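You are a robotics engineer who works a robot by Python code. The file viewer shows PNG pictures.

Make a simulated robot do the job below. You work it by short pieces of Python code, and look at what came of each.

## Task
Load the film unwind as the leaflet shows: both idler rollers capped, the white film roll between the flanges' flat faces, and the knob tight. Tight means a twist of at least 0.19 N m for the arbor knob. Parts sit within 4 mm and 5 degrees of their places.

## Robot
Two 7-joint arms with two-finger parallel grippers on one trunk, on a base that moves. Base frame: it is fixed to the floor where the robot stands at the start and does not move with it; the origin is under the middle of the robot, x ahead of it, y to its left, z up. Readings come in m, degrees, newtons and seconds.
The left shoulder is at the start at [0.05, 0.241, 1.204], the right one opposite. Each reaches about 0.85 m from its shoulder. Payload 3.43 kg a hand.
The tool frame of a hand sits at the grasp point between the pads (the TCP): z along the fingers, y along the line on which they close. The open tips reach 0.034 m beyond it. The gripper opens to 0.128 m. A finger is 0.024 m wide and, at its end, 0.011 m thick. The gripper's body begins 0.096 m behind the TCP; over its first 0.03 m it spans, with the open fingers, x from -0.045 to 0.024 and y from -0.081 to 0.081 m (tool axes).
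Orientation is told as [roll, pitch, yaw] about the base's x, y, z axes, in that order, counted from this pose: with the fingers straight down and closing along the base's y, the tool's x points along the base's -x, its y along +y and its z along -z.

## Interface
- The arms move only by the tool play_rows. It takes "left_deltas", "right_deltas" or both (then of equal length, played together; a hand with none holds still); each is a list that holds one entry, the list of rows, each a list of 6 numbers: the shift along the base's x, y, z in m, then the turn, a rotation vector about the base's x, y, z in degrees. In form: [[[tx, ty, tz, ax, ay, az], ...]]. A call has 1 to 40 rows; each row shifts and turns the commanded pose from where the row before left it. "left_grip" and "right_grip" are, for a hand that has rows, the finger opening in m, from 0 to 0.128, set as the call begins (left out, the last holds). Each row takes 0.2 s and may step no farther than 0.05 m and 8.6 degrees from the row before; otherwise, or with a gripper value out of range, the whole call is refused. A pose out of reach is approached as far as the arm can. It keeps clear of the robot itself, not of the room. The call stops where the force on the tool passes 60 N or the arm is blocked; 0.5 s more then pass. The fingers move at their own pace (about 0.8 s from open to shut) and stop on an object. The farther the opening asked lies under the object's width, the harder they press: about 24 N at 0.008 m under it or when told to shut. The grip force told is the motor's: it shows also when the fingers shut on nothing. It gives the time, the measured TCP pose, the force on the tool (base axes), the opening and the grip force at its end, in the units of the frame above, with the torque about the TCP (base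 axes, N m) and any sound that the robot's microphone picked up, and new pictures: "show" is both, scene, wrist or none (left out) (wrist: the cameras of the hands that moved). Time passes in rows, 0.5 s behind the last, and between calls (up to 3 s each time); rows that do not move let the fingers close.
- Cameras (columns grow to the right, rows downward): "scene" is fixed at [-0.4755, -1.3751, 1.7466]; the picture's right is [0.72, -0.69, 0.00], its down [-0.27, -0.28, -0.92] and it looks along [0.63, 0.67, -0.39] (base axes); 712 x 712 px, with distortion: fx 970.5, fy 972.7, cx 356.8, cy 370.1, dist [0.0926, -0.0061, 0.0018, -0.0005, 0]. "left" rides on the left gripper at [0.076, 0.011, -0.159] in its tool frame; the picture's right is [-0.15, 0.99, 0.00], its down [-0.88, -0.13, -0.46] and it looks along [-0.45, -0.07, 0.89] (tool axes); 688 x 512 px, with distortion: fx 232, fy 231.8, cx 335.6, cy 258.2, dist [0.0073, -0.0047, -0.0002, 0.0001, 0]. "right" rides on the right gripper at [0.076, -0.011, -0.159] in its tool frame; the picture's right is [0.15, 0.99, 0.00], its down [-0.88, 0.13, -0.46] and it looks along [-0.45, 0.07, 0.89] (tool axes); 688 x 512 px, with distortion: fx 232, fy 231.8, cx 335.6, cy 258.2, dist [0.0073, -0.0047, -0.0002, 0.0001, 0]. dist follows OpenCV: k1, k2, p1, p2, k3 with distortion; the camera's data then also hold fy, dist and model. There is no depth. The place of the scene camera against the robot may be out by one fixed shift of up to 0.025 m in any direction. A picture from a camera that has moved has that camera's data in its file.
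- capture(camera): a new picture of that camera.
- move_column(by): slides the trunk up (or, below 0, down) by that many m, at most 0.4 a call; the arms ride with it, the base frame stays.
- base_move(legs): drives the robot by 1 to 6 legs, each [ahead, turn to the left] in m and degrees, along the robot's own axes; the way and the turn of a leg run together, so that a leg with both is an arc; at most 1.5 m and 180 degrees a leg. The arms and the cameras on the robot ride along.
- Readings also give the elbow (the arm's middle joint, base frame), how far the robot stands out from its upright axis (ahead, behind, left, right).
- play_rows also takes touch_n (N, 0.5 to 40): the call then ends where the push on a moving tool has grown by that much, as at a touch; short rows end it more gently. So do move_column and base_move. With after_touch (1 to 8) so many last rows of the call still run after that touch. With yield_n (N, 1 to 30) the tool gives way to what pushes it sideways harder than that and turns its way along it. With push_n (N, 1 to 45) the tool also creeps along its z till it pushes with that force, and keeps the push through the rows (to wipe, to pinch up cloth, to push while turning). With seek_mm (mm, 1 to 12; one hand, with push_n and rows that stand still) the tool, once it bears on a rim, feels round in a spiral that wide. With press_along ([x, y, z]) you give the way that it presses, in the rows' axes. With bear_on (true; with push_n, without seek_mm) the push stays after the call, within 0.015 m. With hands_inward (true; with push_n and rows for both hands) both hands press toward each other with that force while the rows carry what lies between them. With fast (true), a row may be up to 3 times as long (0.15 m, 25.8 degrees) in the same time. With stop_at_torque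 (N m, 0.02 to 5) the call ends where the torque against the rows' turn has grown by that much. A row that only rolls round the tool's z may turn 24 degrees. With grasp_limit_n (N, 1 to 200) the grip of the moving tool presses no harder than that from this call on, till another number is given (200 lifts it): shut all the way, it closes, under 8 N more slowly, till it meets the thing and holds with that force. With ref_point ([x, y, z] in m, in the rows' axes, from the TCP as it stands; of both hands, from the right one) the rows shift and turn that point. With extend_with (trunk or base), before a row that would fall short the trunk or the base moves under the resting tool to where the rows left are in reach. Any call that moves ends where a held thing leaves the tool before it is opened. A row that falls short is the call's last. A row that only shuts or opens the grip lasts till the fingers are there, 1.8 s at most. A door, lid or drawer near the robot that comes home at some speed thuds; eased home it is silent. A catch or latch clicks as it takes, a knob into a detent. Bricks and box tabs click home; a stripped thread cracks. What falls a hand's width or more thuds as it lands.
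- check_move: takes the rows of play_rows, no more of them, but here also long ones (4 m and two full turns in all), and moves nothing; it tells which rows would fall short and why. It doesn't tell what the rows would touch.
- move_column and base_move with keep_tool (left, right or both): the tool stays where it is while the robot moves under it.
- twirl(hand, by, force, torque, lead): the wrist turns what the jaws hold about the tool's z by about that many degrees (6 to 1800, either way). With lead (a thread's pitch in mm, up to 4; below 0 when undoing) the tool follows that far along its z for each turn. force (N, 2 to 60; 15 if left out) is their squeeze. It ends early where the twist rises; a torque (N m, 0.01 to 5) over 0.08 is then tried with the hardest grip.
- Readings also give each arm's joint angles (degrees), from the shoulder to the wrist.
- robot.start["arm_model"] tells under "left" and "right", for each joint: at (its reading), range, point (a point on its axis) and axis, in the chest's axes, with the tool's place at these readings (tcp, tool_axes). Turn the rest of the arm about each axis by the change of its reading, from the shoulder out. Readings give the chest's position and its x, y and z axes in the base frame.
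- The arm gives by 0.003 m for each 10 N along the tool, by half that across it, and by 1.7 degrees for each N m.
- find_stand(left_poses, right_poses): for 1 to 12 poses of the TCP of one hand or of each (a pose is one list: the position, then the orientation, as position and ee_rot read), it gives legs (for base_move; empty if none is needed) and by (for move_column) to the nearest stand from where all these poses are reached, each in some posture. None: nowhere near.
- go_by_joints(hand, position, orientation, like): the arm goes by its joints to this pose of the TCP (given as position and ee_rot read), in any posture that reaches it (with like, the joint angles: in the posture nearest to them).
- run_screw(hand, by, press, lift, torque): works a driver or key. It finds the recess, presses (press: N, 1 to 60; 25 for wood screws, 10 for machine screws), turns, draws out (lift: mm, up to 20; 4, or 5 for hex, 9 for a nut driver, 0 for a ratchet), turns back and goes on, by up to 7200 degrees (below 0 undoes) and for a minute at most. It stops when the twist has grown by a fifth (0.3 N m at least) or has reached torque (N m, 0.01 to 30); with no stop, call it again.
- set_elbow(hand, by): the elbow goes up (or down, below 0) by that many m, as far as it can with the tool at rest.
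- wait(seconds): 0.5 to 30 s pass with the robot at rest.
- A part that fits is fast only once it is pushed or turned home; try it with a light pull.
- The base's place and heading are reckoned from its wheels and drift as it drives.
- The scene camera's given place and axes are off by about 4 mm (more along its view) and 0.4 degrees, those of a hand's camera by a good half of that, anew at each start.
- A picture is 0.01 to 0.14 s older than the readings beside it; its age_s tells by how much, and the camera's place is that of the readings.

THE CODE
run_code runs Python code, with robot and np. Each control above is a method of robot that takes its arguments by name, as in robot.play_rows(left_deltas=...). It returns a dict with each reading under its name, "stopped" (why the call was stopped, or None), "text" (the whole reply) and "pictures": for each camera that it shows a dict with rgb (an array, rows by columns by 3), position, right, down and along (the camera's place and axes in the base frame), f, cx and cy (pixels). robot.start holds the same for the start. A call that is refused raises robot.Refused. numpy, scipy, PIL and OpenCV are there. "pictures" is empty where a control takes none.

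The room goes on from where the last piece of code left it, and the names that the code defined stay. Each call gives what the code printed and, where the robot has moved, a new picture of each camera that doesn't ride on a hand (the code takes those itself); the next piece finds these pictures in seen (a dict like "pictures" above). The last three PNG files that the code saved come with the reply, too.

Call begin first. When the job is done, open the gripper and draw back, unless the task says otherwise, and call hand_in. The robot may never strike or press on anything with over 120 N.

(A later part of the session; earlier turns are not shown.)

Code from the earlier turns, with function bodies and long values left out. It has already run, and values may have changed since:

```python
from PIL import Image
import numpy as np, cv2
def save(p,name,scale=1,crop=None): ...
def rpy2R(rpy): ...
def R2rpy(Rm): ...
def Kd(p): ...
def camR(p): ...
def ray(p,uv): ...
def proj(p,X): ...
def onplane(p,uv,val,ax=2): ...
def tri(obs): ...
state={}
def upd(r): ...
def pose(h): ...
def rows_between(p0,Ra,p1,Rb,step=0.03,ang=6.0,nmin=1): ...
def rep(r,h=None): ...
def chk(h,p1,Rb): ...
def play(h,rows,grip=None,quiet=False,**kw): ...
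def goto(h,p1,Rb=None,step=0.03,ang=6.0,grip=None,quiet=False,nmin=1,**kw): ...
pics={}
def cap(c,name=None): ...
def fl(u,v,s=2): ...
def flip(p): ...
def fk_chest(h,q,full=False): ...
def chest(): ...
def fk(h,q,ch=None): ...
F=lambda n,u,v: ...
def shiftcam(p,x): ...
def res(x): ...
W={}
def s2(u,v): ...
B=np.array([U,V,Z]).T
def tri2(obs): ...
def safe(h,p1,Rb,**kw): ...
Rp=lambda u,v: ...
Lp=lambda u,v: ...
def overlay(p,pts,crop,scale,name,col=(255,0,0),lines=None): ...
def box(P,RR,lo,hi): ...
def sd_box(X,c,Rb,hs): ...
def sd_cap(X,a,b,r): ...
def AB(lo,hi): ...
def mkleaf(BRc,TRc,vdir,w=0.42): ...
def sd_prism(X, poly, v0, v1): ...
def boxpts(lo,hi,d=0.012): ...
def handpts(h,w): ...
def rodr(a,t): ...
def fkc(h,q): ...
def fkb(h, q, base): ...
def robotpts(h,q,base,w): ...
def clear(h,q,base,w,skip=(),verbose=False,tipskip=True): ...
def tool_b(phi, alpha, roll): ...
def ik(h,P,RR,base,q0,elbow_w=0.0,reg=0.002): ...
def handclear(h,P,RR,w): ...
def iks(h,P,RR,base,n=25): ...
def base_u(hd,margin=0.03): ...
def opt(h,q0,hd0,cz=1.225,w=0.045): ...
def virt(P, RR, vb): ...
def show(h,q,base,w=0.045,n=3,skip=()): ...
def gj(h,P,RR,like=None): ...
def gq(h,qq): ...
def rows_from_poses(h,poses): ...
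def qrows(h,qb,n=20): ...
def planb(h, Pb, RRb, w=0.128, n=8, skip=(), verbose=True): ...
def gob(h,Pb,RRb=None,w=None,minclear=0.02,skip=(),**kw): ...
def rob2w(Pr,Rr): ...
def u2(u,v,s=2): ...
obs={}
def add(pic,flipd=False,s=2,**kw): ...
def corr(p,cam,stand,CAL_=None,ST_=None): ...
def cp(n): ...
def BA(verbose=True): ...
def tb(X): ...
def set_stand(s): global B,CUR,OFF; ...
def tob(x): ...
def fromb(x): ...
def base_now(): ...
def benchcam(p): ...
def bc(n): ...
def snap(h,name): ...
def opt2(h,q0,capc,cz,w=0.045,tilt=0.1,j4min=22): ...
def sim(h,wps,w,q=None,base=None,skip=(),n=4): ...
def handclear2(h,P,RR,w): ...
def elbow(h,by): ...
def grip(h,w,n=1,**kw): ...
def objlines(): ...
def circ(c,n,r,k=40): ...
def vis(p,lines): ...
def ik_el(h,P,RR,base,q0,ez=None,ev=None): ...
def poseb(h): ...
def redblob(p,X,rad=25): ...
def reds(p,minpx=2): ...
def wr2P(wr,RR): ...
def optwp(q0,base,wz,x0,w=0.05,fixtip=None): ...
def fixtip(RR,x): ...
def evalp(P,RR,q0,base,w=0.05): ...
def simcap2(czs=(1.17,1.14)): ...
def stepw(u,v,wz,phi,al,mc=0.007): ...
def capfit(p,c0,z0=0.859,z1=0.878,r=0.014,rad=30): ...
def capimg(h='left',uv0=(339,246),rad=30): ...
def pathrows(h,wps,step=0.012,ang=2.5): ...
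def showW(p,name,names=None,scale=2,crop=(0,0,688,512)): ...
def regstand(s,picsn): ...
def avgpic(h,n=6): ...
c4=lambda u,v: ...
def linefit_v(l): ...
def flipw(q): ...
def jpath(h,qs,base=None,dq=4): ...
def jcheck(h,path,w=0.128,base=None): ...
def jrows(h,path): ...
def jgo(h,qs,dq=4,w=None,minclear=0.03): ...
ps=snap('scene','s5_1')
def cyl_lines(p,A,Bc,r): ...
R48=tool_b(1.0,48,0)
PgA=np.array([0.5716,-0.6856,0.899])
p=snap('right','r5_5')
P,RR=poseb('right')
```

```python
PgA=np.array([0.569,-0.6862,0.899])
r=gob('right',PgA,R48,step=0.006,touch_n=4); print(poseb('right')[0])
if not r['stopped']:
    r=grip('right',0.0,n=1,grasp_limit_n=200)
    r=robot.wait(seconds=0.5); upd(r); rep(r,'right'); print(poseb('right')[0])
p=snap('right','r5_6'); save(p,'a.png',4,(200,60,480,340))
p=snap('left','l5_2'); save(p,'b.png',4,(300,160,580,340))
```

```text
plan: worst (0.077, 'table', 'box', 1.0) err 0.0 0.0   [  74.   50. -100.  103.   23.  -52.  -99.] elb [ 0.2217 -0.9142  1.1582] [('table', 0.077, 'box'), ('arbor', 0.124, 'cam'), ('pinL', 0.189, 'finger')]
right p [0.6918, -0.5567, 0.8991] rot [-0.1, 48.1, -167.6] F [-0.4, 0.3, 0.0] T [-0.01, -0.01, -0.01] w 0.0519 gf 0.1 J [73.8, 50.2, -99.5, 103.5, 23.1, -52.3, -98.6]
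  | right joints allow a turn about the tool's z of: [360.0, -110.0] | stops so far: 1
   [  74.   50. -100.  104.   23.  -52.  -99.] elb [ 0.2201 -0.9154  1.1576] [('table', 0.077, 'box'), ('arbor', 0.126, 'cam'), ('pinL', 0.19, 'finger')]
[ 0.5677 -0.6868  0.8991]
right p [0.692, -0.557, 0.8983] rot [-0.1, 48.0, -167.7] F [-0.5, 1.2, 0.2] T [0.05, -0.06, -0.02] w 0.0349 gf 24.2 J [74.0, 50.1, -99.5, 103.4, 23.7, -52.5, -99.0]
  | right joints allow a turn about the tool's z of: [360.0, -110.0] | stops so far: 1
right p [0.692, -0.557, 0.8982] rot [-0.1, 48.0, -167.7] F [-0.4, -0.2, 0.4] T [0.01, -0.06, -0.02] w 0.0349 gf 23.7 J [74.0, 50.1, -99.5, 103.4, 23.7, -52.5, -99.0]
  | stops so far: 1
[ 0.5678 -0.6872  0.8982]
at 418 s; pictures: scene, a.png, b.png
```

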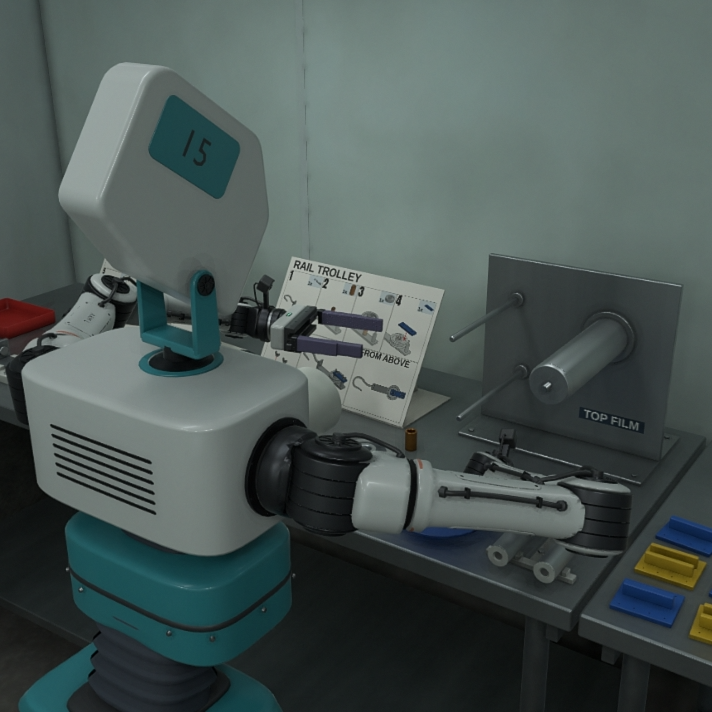

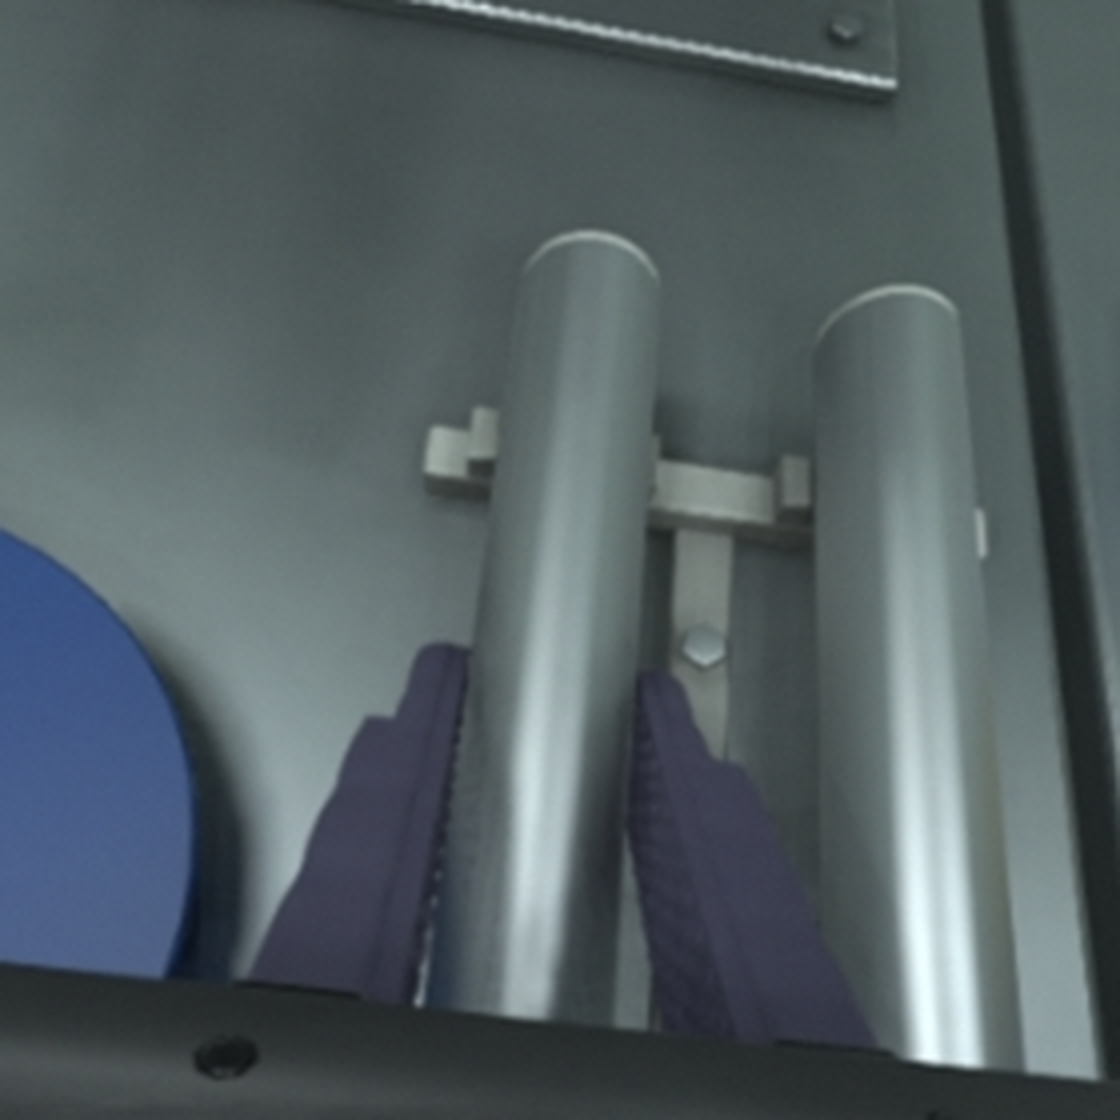

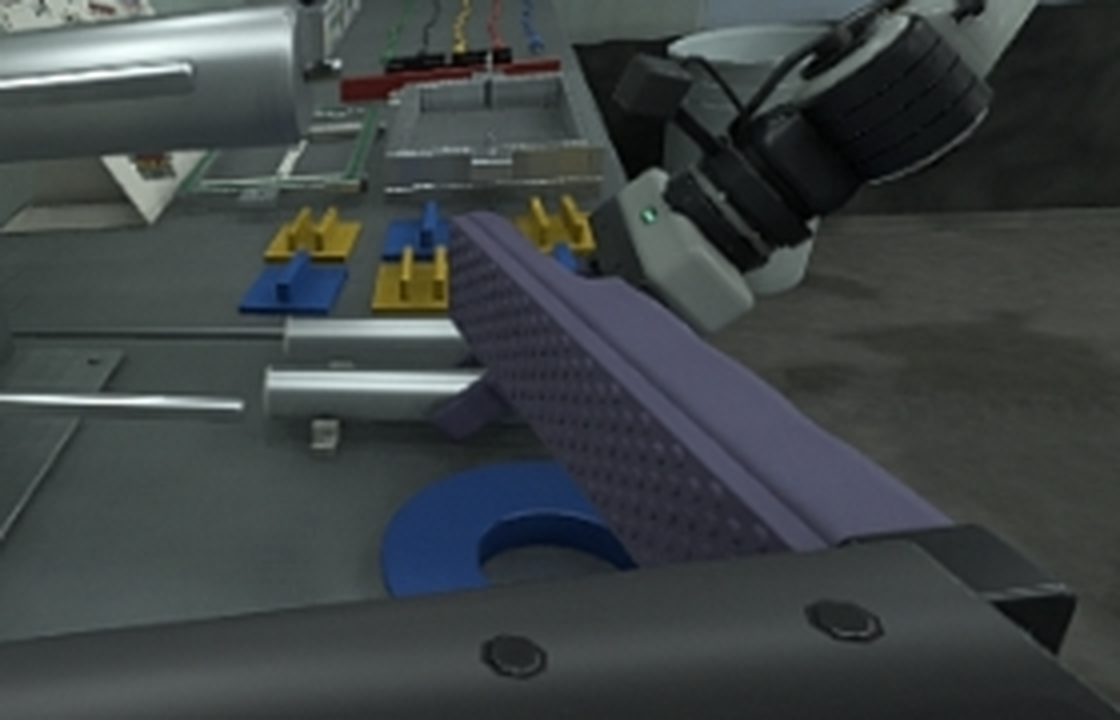

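```python
def wait(s=1.0,h=None):
    r=robot.wait(seconds=s); upd(r)
    for hh in ([h] if h else ['left','right']):
        print(hh,'P',np.round(poseb(hh)[0],4),'F',np.round(B.T@np.array(r.get(hh+'_mean force',r[hh+'_wrist_force']),float),2),'T',np.round(B.T@np.array(r[hh+'_ft_torque']),3),'w',r[hh+'_gripper_width'],'gf',r[hh+'_grip_force'],r.get('heard',''))
    return r
r=play('right',[[0,0,0.003,0,0,0]]*7,quiet=True)
r=wait(1.0,'right'); p1=snap('right','r5_7')
r=wait(3.0,'right'); p2=snap('right','r5_8')
crop=(290,100,410,320)
im=np.hstack([pics[k]['rgb'][crop[1]:crop[3],crop[0]:crop[2]] for k in('r5_6','r5_7','r5_8')]); save(im,'a.png',4)
print(r['text'])
```

```text
right P [ 0.567  -0.6879  0.9198] F [-0.04  0.11 -2.27] T [-0.033  0.037  0.   ] w 0.0349 gf 24.5 
right P [ 0.567  -0.6879  0.9198] F [ 0.01 -0.01 -2.04] T [0.016 0.027 0.01 ] w 0.0349 gf 23.5 
clock: 423.7
left_position: [0.6765, -0.1567, 1.1206]
left_ee_rot: [0.7, 87.8, 120.4]
left_wrist_force: [0.0, 0.1, 0.1]
left_mean force: [-0.08, -0.06, -0.04]
left_ft_torque: [0.03, 0.0, 0.0]
left_gripper_width: 0.1276
left_grip_force: 0.0
left_joint angles: [94.9, 36.9, -123.4, 52.8, 31.8, 62.5, -112.9]
left_elbow: [0.2785, 0.0258, 1.2323]
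right_position: [0.6913, -0.5579, 0.9198]
right_ee_rot: [0.0, 47.7, -167.8]
right_wrist_force: [0.0, -0.6, -1.7]
right_mean force: [0.01, -0.01, -2.04]
right_ft_torque: [0.01, 0.03, 0.01]
right_gripper_width: 0.0349
right_grip_force: 23.5
right_joint angles: [76.4, 51.1, -98.8, 105.2, 27.1, -53.9, -101.2]
right_elbow: [0.3953, -0.8532, 1.1697]
trunk travel left (down, up): [-0.391, 0.01]
robot x, y, heading: [0.0581, -0.4428, 11.3]
stands out: [0.746, 0.28, 0.484, 0.536]
chest position: [0.0566, -0.4421, 1.2203]
chest axes: [[0.9807, 0.1955, -0.0002], [-0.1955, 0.9807, 0.0001], [0.0002, 0.0, 1.0]]
stops so far: 1
at 424 s; pictures: scene, a.png
```

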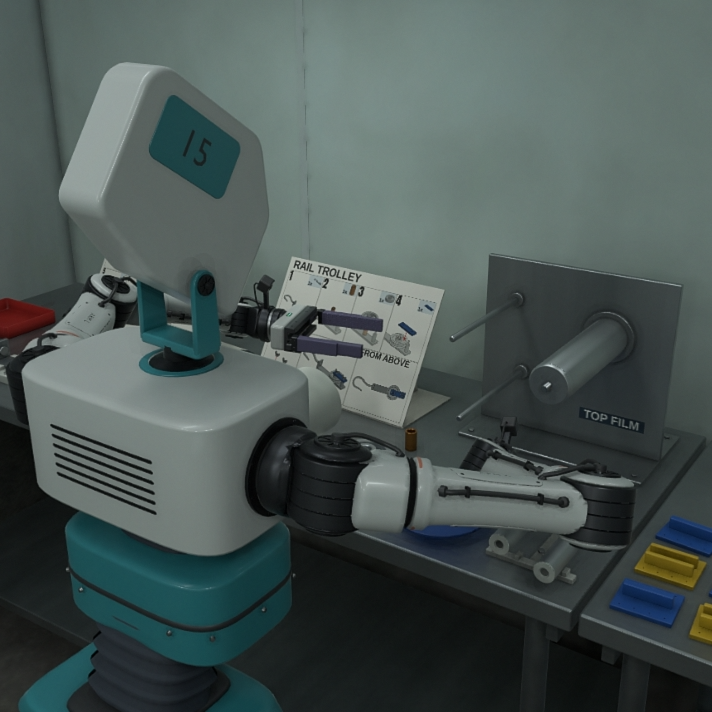

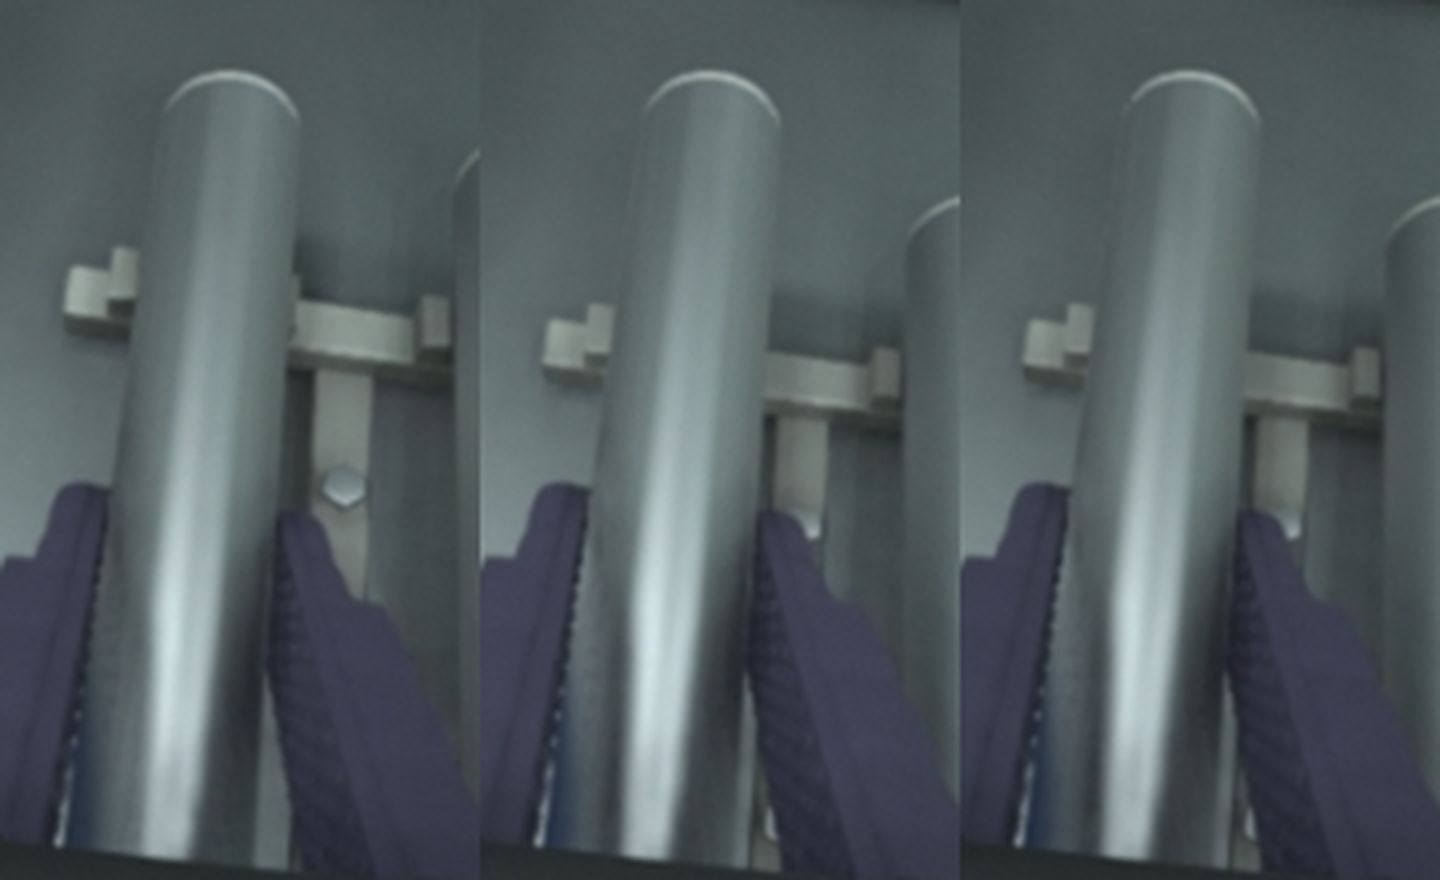

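```python
Pg=np.array([0.5678,-0.6872,0.8982]); Rg=tool_b(0.85,48,0)
rolF=Rg.T@(np.array([0.707,-0.6842,0.887])-Pg); rolN=Rg.T@(np.array([0.457,-0.6885,0.887])-Pg)
Rin=tool_b(0.5,48,0)
r=gob('right',[0.545,-0.687,0.95],Rin,step=0.012,quiet=True)
Pt=np.array([0.660,-0.4936,0.9924])-Rin@rolF; print(Pt)
r=gob('right',[Pt[0]-0.01,-0.60,0.985],Rin,step=0.015,quiet=True)
r=gob('right',Pt+[-0.008,0,0],Rin,step=0.015,quiet=True)
r=gob('right',Pt,Rin,step=0.004,quiet=True)
wait(0.5)
def rolview(tag,pin='pinL',F=None,N=None,cropR=(290,70,420,200),cropL=(290,220,440,300)):
    P,RR=poseb('right'); F=P+RR@rolF; N=P+RR@rolN; print('far',F,'near',N)
    for h,f,crop,s in(('right','a.png',cropR,8),('left','b.png',cropL,8)):
        p=snap(h,h[0]+tag); overlay(p,[tb(W[pin])],crop,s,f,lines=None)
rolview('5_9')
```

```text
plan: worst (0.102, 'table', 'box', 0.12) err 0.0 0.0   [  79.   55.  -98.  113.   29.  -59. -101.] elb [ 0.2075 -0.9313  1.1798] [('table', 0.128, 'box'), ('arbor', 0.148, 'cam'), ('pinL', 0.192, 'tip')]
   [  79.   55.  -98.  113.   29.  -58. -102.] elb [ 0.2064 -0.9322  1.1806] [('table', 0.13, 'box'), ('arbor', 0.148, 'cam'), ('pinL', 0.19, 'tip')]
[ 0.5208 -0.4957  1.0036]
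plan: worst (0.133, 'table', 'box', 0.12) err 0.0 0.0   [ 81.  43. -96. 120.  30. -76. -94.] elb [ 0.2527 -0.8879  1.1818] [('pinL', 0.145, 'tip'), ('arbor', 0.159, 'tip'), ('table', 0.164, 'box')]
   [ 84.  43. -97. 120.  32. -76. -93.] elb [ 0.2536 -0.8865  1.1853] [('pinL', 0.146, 'tip'), ('arbor', 0.16, 'tip'), ('table', 0.164, 'box')]
plan: worst (0.118, 'pinL', 'tip', 0.88) err 0.0 0.0   [ 85.  24. -94. 111.  35. -85. -89.] elb [ 0.3065 -0.7953  1.1865] [('pinL', 0.119, 'tip'), ('knob', 0.144, 'tip'), ('pulley', 0.156, 'tip')]
   [ 84.  24. -94. 111.  34. -85. -89.] elb [ 0.3062 -0.7953  1.1835] [('pinL', 0.118, 'tip'), ('knob', 0.143, 'tip'), ('pulley', 0.154, 'tip')]
plan: worst (0.111, 'pinL', 'tip', 1.0) err 0.0 0.0   [ 85.  23. -94. 110.  35. -84. -90.] elb [ 0.3066 -0.7945  1.1847] [('pinL', 0.111, 'tip'), ('knob', 0.145, 'tip'), ('pulley', 0.152, 'tip')]
   [ 84.  24. -94. 110.  35. -84. -90.] elb [ 0.3062 -0.7955  1.1841] [('pinL', 0.111, 'tip'), ('knob', 0.145, 'tip'), ('pulley', 0.152, 'tip')]
left P [ 0.6325 -0.2918  1.1206] F [ 0.03  0.18 -0.25] T [-0.012 -0.008 -0.02 ] w 0.1276 gf 0.0 
right P [ 0.521  -0.4965  1.0031] F [ 0.09 -0.1  -2.  ] T [0.01  0.049 0.04 ] w 0.0349 gf 23.8 
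far [ 0.6602 -0.4943  0.9919] near [ 0.4101 -0.4972  0.9919]
at 430 s; pictures: scene, a.png, b.png
```

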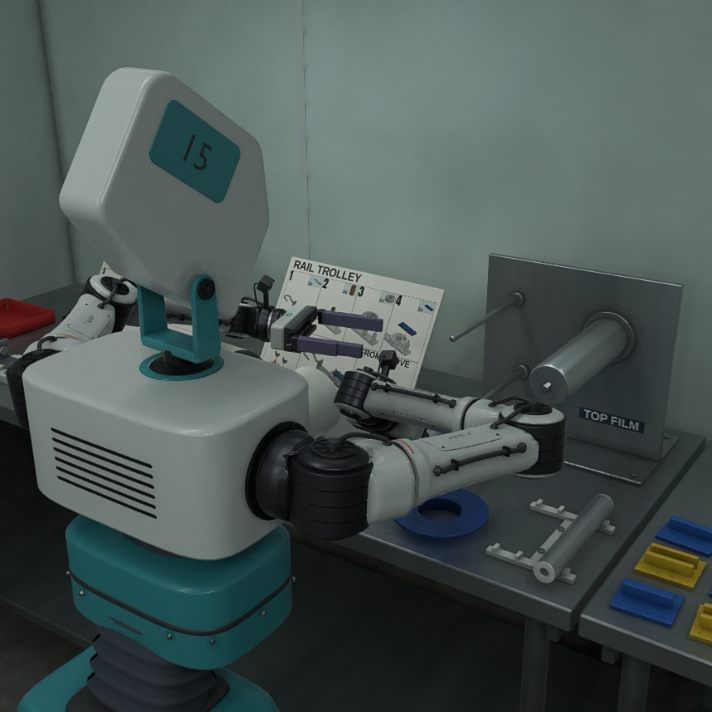

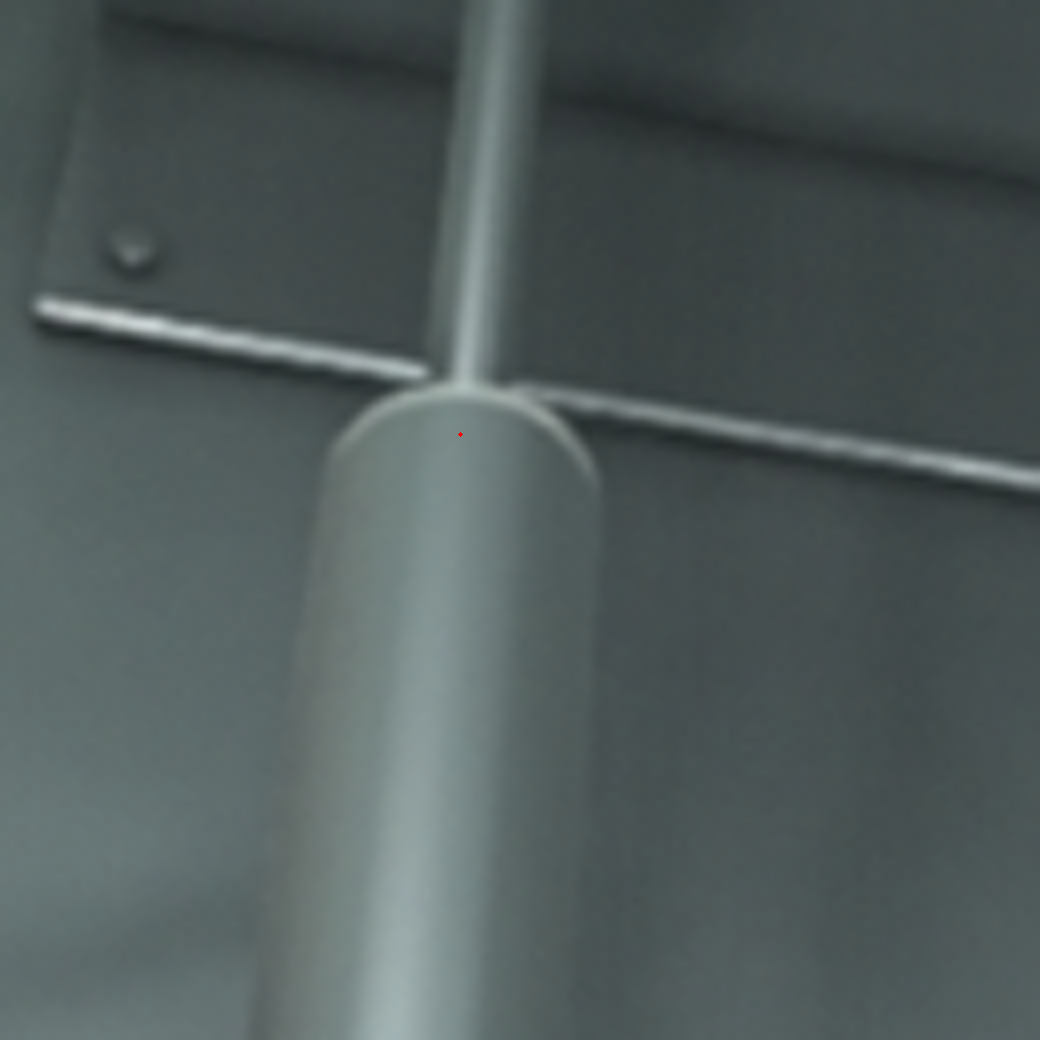

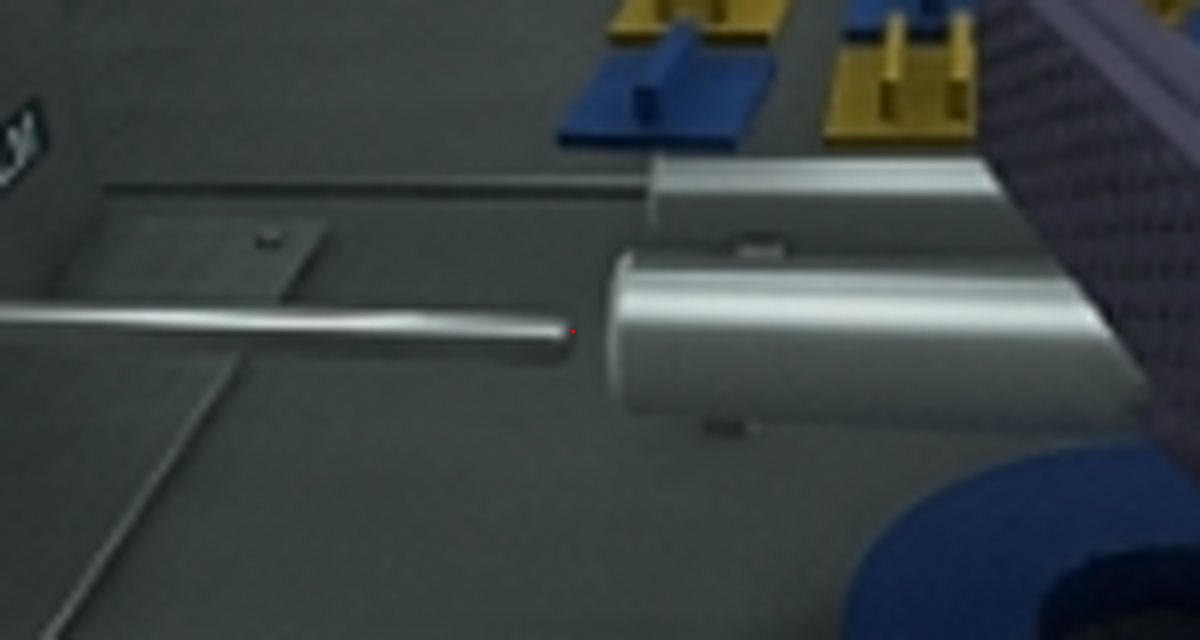

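```python
def strip(p,A,n,t0,t1,half=0.03,res=0.0002):
    # image resampled in the plane through axis (A,n) that faces the camera; x: along axis, y: offset e2 (up)
    A=np.array(A,float); n=np.array(n,float)/np.linalg.norm(n); d=np.array(p['position'])-A; d-=n*(d@n); e1=d/np.linalg.norm(d); e2=np.cross(n,e1)
    if (abs(e2[2])>0.5 and e2[2]<0) or (abs(e2[2])<=0.5 and e2[1]<0): e2=-e2
    ts=np.arange(t0,t1,res); ys=np.arange(half,-half-res/2,-res)
    X=A+ts[None,:,None]*n+ys[:,None,None]*e2
    uv=proj(p,X.reshape(-1,3)).reshape(len(ys),len(ts),2).astype(np.float32)
    return cv2.remap(p['rgb'],uv[...,0],uv[...,1],cv2.INTER_CUBIC),ts,ys,e2
def edges(im,ts,ys,ta,tb_,r,tol=0.004):
    pr=im[:,(ts>ta)&(ts<tb_)].astype(float).mean(1); g=np.linalg.norm(np.gradient(pr,axis=0),axis=1)
    out=[]
    for s in(1,-1):
        m=np.abs(ys-s*r)<tol; i=np.argmax(np.where(m,g,-1)); out.append(ys[i])
    return np.round(np.array(out)*1000,1),round((out[0]+out[1])*500,1)
def stripimg(items,name,gain=1.6):
    out=[]
    for im,ts,ys,e2 in items:
        im=np.clip((im/255.)**0.7*255*gain/1.3,0,255).astype(np.uint8).copy()
        for y in np.arange(-0.1,0.1,0.002):
            if abs(y)>ys[0]: continue
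            j=int(np.argmin(abs(ys-y))); L=14 if abs(round(y*1000))%10==0 else 6
            for x0 in range(0,im.shape[1],200): cv2.line(im,(x0,j),(x0+L,j),(255,0,0) if abs(y)>1e-6 else (0,255,0),1)
        for t in np.arange(np.ceil(ts[0]*100)/100,ts[-1],0.01):
            i=int(np.argmin(abs(ts-t))); cv2.line(im,(i,0),(i,8),(255,255,0),1); cv2.putText(im,'%d'%round(t*1000),(i+2,18),cv2.FONT_HERSHEY_SIMPLEX,0.35,(255,255,0),1)
        out.append(im)
    Image.fromarray(np.vstack(out)).save(name)
nP=np.array([np.cos(np.radians(0.55)),np.sin(np.radians(0.55)),0]); AL=tb(W['pinL']); AU=tb(W['pinU'])
it=[strip(bc(k),AL,nP,-0.14,0.12) for k in('r5_9','l5_9')]
for s in it: print(s[3],'pin',edges(*s[:3],0.03,0.06,0.006),edges(*s[:3],0.002,0.03,0.006),edges(*s[:3],0.08,0.12,0.006),'roller',edges(*s[:3],-0.04,-0.016,0.018),edges(*s[:3],-0.10,-0.07,0.018))
stripimg(it,'a.png')
```

```text
[-0.0096  0.9981 -0.0609] pin (array([ 2., -3.]), np.float64(-0.5)) (array([ 2. , -3.4]), np.float64(-0.7)) (array([ 6.2, -2.8]), np.float64(1.7)) roller (array([ 17. , -19.4]), np.float64(-1.2)) (array([ 14. , -19.8]), np.float64(-2.9))
[ 0.005  -0.5173  0.8558] pin (array([ 2.2, -2.2]), np.float64(0.0)) (array([ 3. , -2.2]), np.float64(0.4)) (array([ 2. , -2.2]), np.float64(-0.1)) roller (array([ 14. , -21.8]), np.float64(-3.9)) (array([ 14., -19.]), np.float64(-2.5))
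at 430 s; pictures: a.png
```

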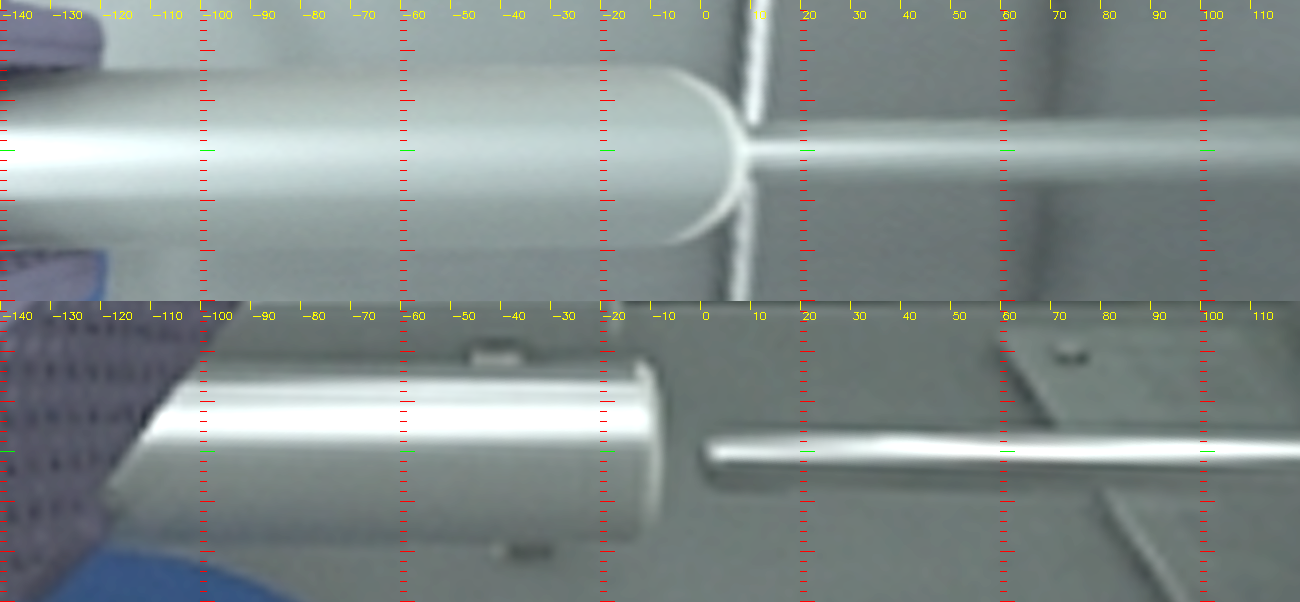

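```python
def rel(h,d,n=1,rot=(0,0,0),**kw):
    d=B@np.array(d,float)/n; a=B@np.array(rot,float)/n
    rows=[[*map(float,d),*map(float,a)]]*n; kw.setdefault('quiet',True)
    while rows:
        r=play(h,rows[:40],**kw); rows=rows[40:]
        if r.get('stopped'): break
    print(h,'P',np.round(poseb(h)[0],4),'F',np.round(B.T@np.array(r[h+'_wrist_force'],float),1),'T',np.round(B.T@np.array(r[h+'_ft_torque']),2),'w',r[h+'_gripper_width'],r.get('heard',''),r.get('stopped') or '')
    return r
r=rel('right',[0.005,0.001,-0.0017],2)
wait(0.5,'right')
it=[strip(snap(h,h[0]+'5_10'),AL,nP,-0.14,0.12) for h in('right','left')]; stripimg(it,'a.png')
r=rel('right',nP*0.03,15,touch_n=3)
wait(0.5,'right')
it=[strip(snap(h,h[0]+'5_11'),AL,nP,-0.14,0.12) for h in('right','left')]; stripimg(it,'b.png')
```

```text
right P [ 0.5252 -0.4948  1.0003] F [ 0.4  0.6 -2.9] T [-0.01  0.04 -0.01] w 0.0349  
right P [ 0.525  -0.4946  1.0002] F [-0.18  0.01 -2.14] T [-0.019  0.055 -0.02 ] w 0.0349 gf 24.5 
right P [ 0.5557 -0.4957  1.0011] F [-0.5 -0.3 -1.5] T [-0.01 -0.07 -0.01] w 0.0349  
right P [ 0.5557 -0.4956  1.001 ] F [-0.24 -0.18 -1.74] T [ 0.012 -0.043 -0.03 ] w 0.0349 gf 24.2
at 435 s; pictures: scene, a.png, b.png
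```

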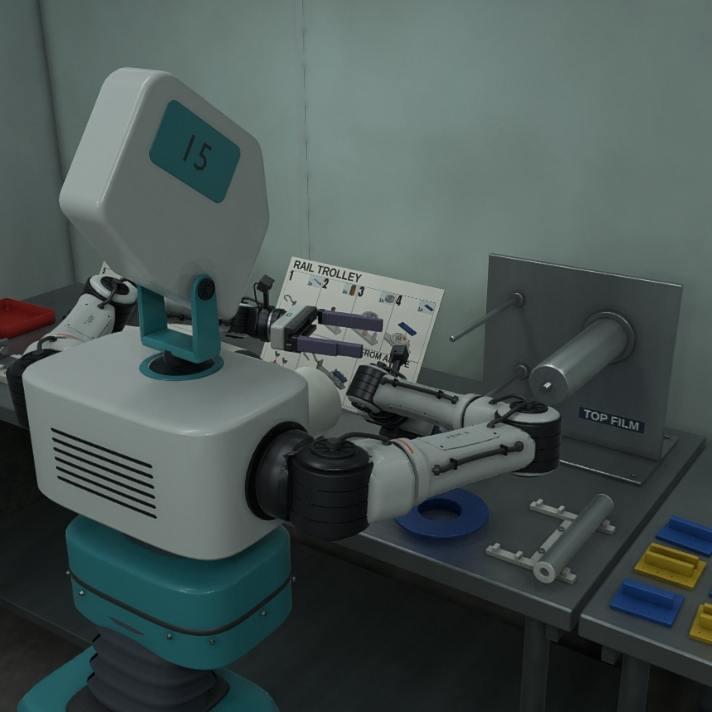

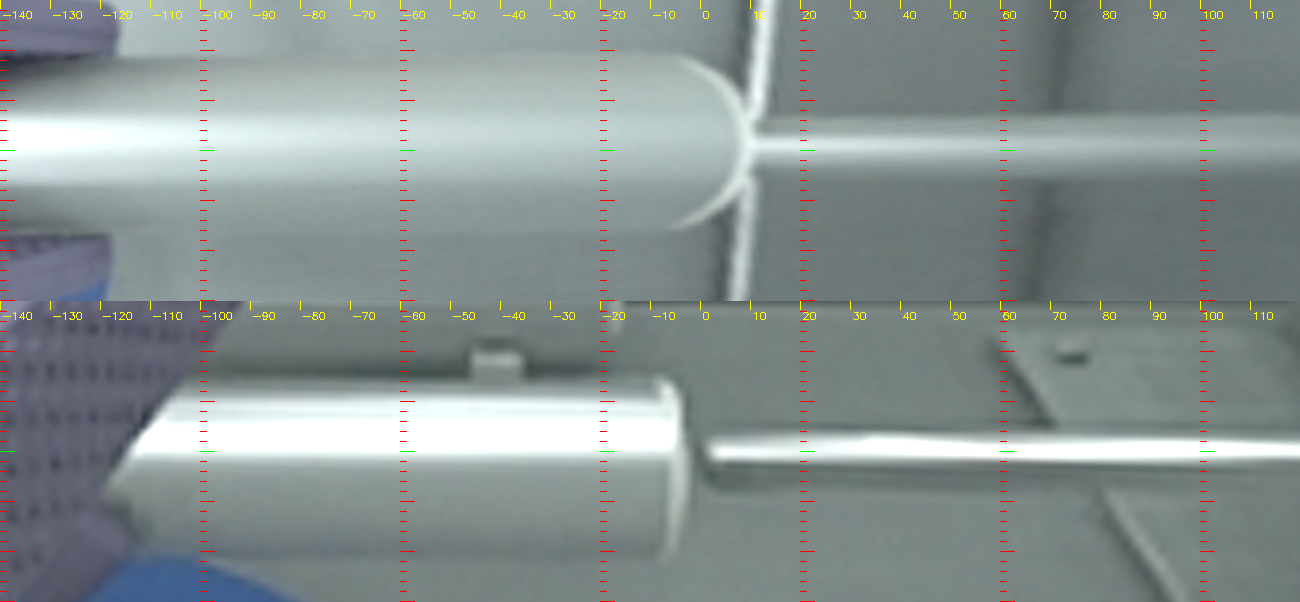

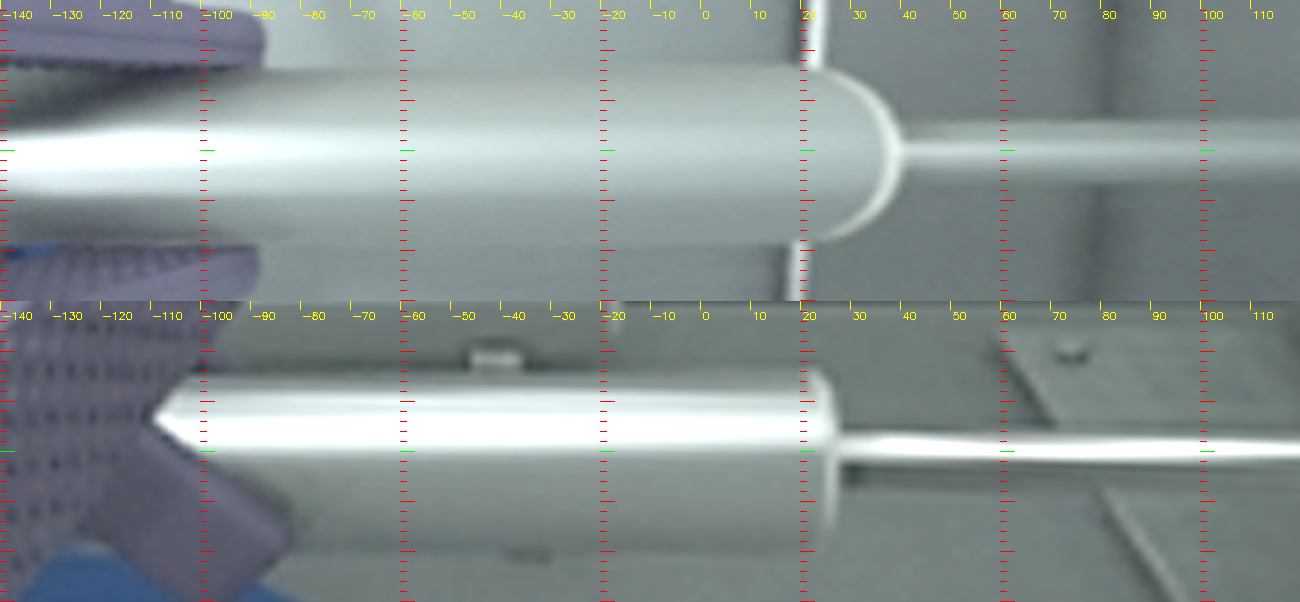

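```python
P,RR=poseb('right'); planb('right',P+nP*0.125,RR,0.035,skip=('pinL',))
r=rel('right',nP*0.06,15,touch_n=4)
if not r['stopped']:
    r=rel('right',nP*0.06,15,touch_n=4)
wait(0.5,'right')
p=snap('left','l5_12'); save(p,'a.png',3,(180,100,560,340))
p=snap('right','r5_12'); save(p,'b.png',2)
```

```text
plan: worst (0.043, 'pinU', 'cam', 1.0) err 0.0 0.0   [  85.   12.  -92.   68.   42.  -62. -111.] elb [ 0.322  -0.7339  1.1844] [('pinU', 0.043, 'cam'), ('arbor', 0.082, 'body'), ('bush', 0.128, 'tip')]
right P [ 0.6157 -0.4947  1.0014] F [ 0.4 -0.5 -1.5] T [ 0.01 -0.02  0.02] w 0.0349  
right p [0.7421, -0.35, 1.0014] rot [0.1, 48.3, -167.6] F [0.4, 2.6, -0.4] T [0.02, 0.01, 0.04] w 0.0349 gf 24.4 J [84.3, 14.8, -91.9, 76.1, 39.8, -65.2, -107.2]
STOPPED stopped in row 12 (right hand): the force on the tool changed by as much as was asked; the commanded pose now lies on the row's line, as far along as the tool got
  | right joints allow a turn about the tool's z of: [270.0, -90.0] | stops so far: 1 | stopped in row 12 (right hand): the force on the tool changed by as much as was asked; the commanded pose now lies on the row's line, as far along as the tool got
right P [ 0.6582 -0.4943  1.0014] F [ 0.9  2.5 -0.4] T [0.02 0.01 0.04] w 0.0349  stopped in row 12 (right hand): the force on the tool changed by as much as was asked; the commanded pose now lies on the row's line, as far along as the tool got
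right P [ 0.6581 -0.4943  1.0014] F [ 0.53  2.41 -0.2 ] T [ 0.006 -0.022  0.   ] w 0.0349 gf 24.0
at 442 s; pictures: scene, a.png, b.png
```

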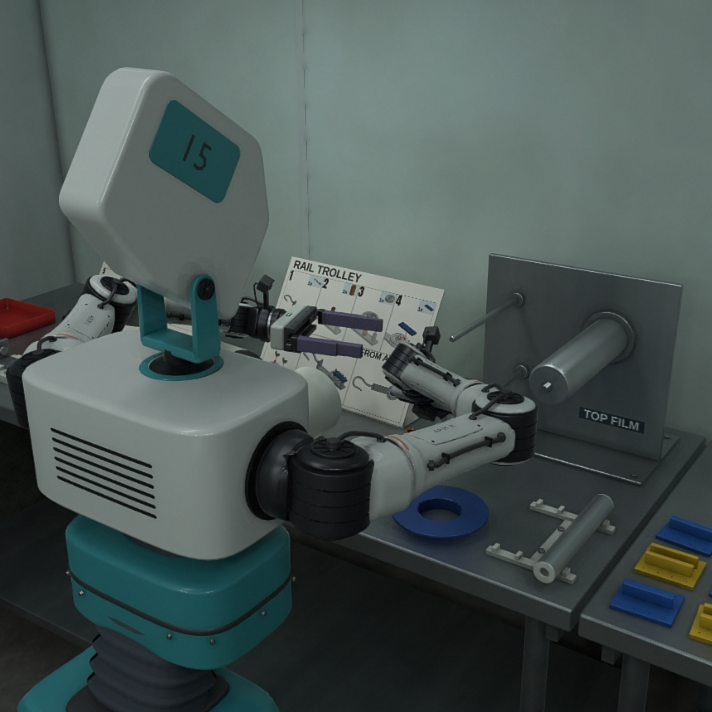

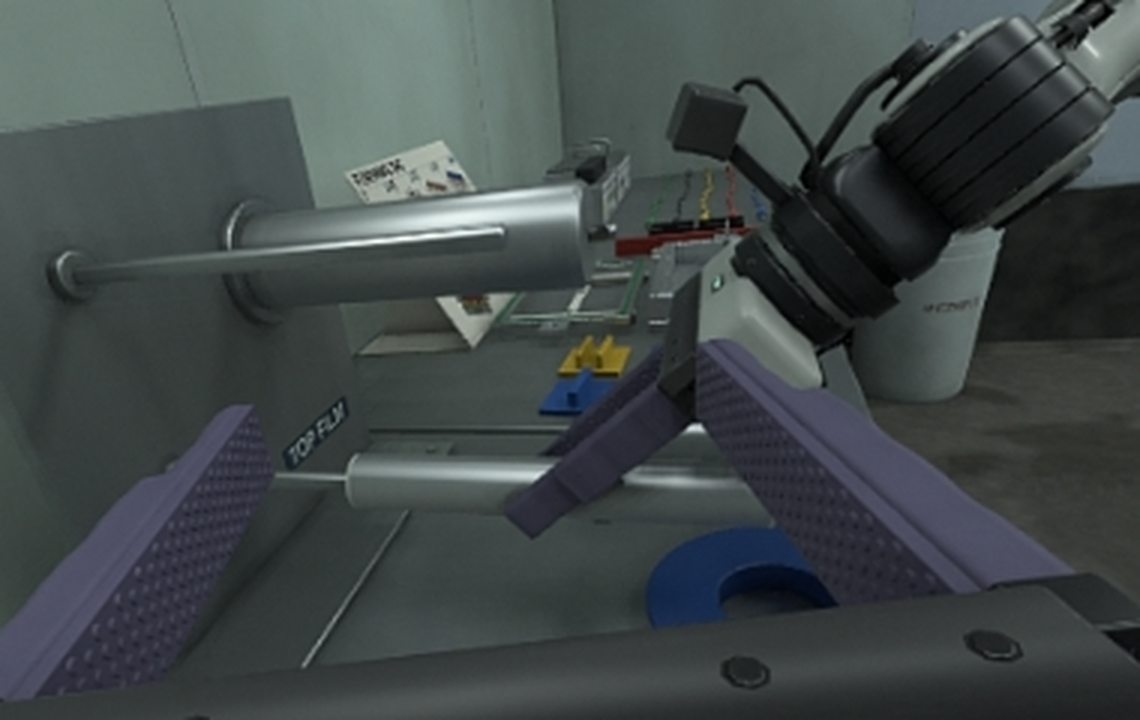

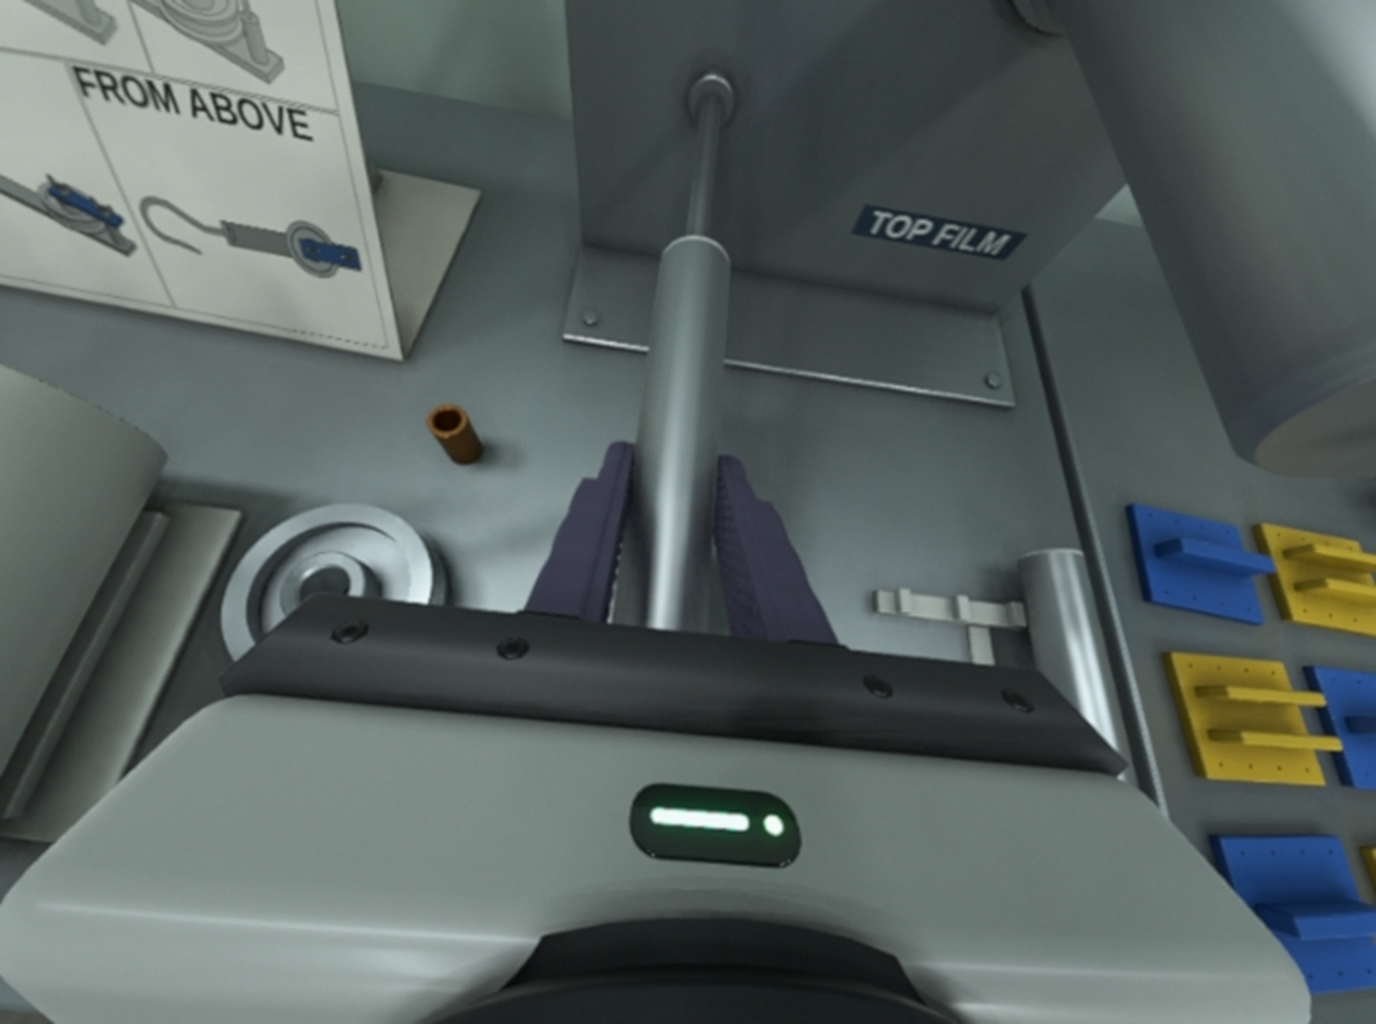

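```python
r=rel('right',[0,0.0006,0.0002],1)
r=rel('right',nP*0.032+[0,0.0002,0],10,touch_n=6)
wait(0.5,'right')
show('right',np.array(state['right_joint angles']),base_now(),0.035,skip=('pinL',))
r=grip('right',0.046,quiet=True); wait(0.5,'right')
it=[strip(snap(h,h[0]+'5_13'),AL,nP,-0.14,0.28,res=0.0003) for h in('right','left')]; stripimg(it,'a.png')
```

```text
right P [ 0.6581 -0.4942  1.0013] F [ 1.4  0.8 -0.2] T [ 0.03 -0.04 -0.02] w 0.0349  
right P [ 0.6886 -0.4935  1.0016] F [-1.   0.7 -2.5] T [0.01 0.02 0.02] w 0.0349  
right P [ 0.6883 -0.4934  1.0016] F [ 0.25  0.06 -1.89] T [-0.022 -0.006  0.   ] w 0.0349 gf 24.4 
   [  84.   11.  -91.   66.   42.  -61. -113.] elb [ 0.3227 -0.7282  1.1825] [('pinU', 0.037, 'cam'), ('arbor', 0.079, 'body'), ('bush', 0.125, 'tip')]
right P [ 0.6883 -0.4934  1.0016] F [ 0.01  0.01 -0.12] T [-0.006 -0.029 -0.01 ] w 0.0456 gf 0.0
at 448 s; pictures: scene, a.png
```

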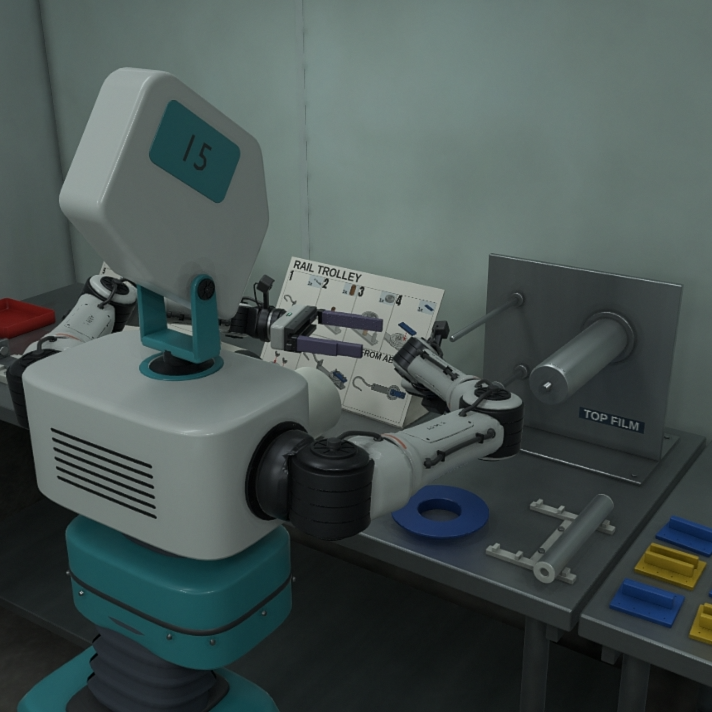

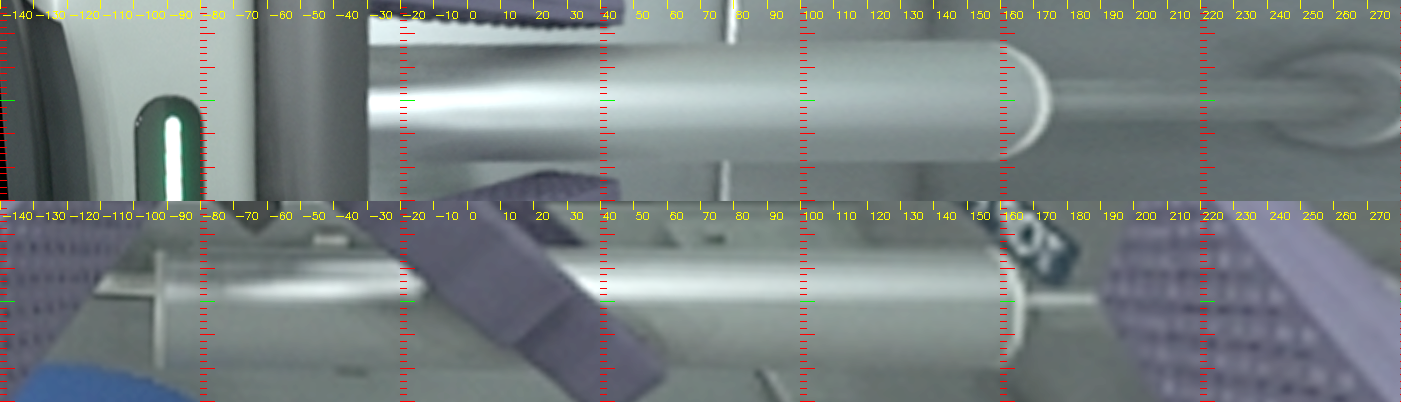

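```python
r=rel('right',-nP*0.104,8)
r=grip('right',0.0,quiet=True,grasp_limit_n=16); wait(0.5,'right')
r=rel('right',nP*0.088,18,touch_n=6)
wait(0.5,'right')
it=[strip(snap(h,h[0]+'5_14'),AL,nP,-0.14,0.28,res=0.0003) for h in('right','left')]; stripimg(it,'a.png')
```

```text
right P [ 0.5859 -0.4949  1.0024] F [-0.7  0.   0.4] T [-0.01 -0.02  0.02] w 0.0456  
right P [ 0.5859 -0.4948  1.0024] F [ 0.01 -0.1   0.27] T [ 0.012  0.008 -0.01 ] w 0.0348 gf 14.5 
right P [ 0.6742 -0.4937  1.0015] F [-2.3 -0.4  3.3] T [-0.02 -0.05  0.01] w 0.0348  
right P [ 0.6743 -0.4937  1.0015] F [-1.51  0.1   2.74] T [-0.006  0.022  0.   ] w 0.0347 gf 13.8
at 456 s; pictures: scene, a.png
```

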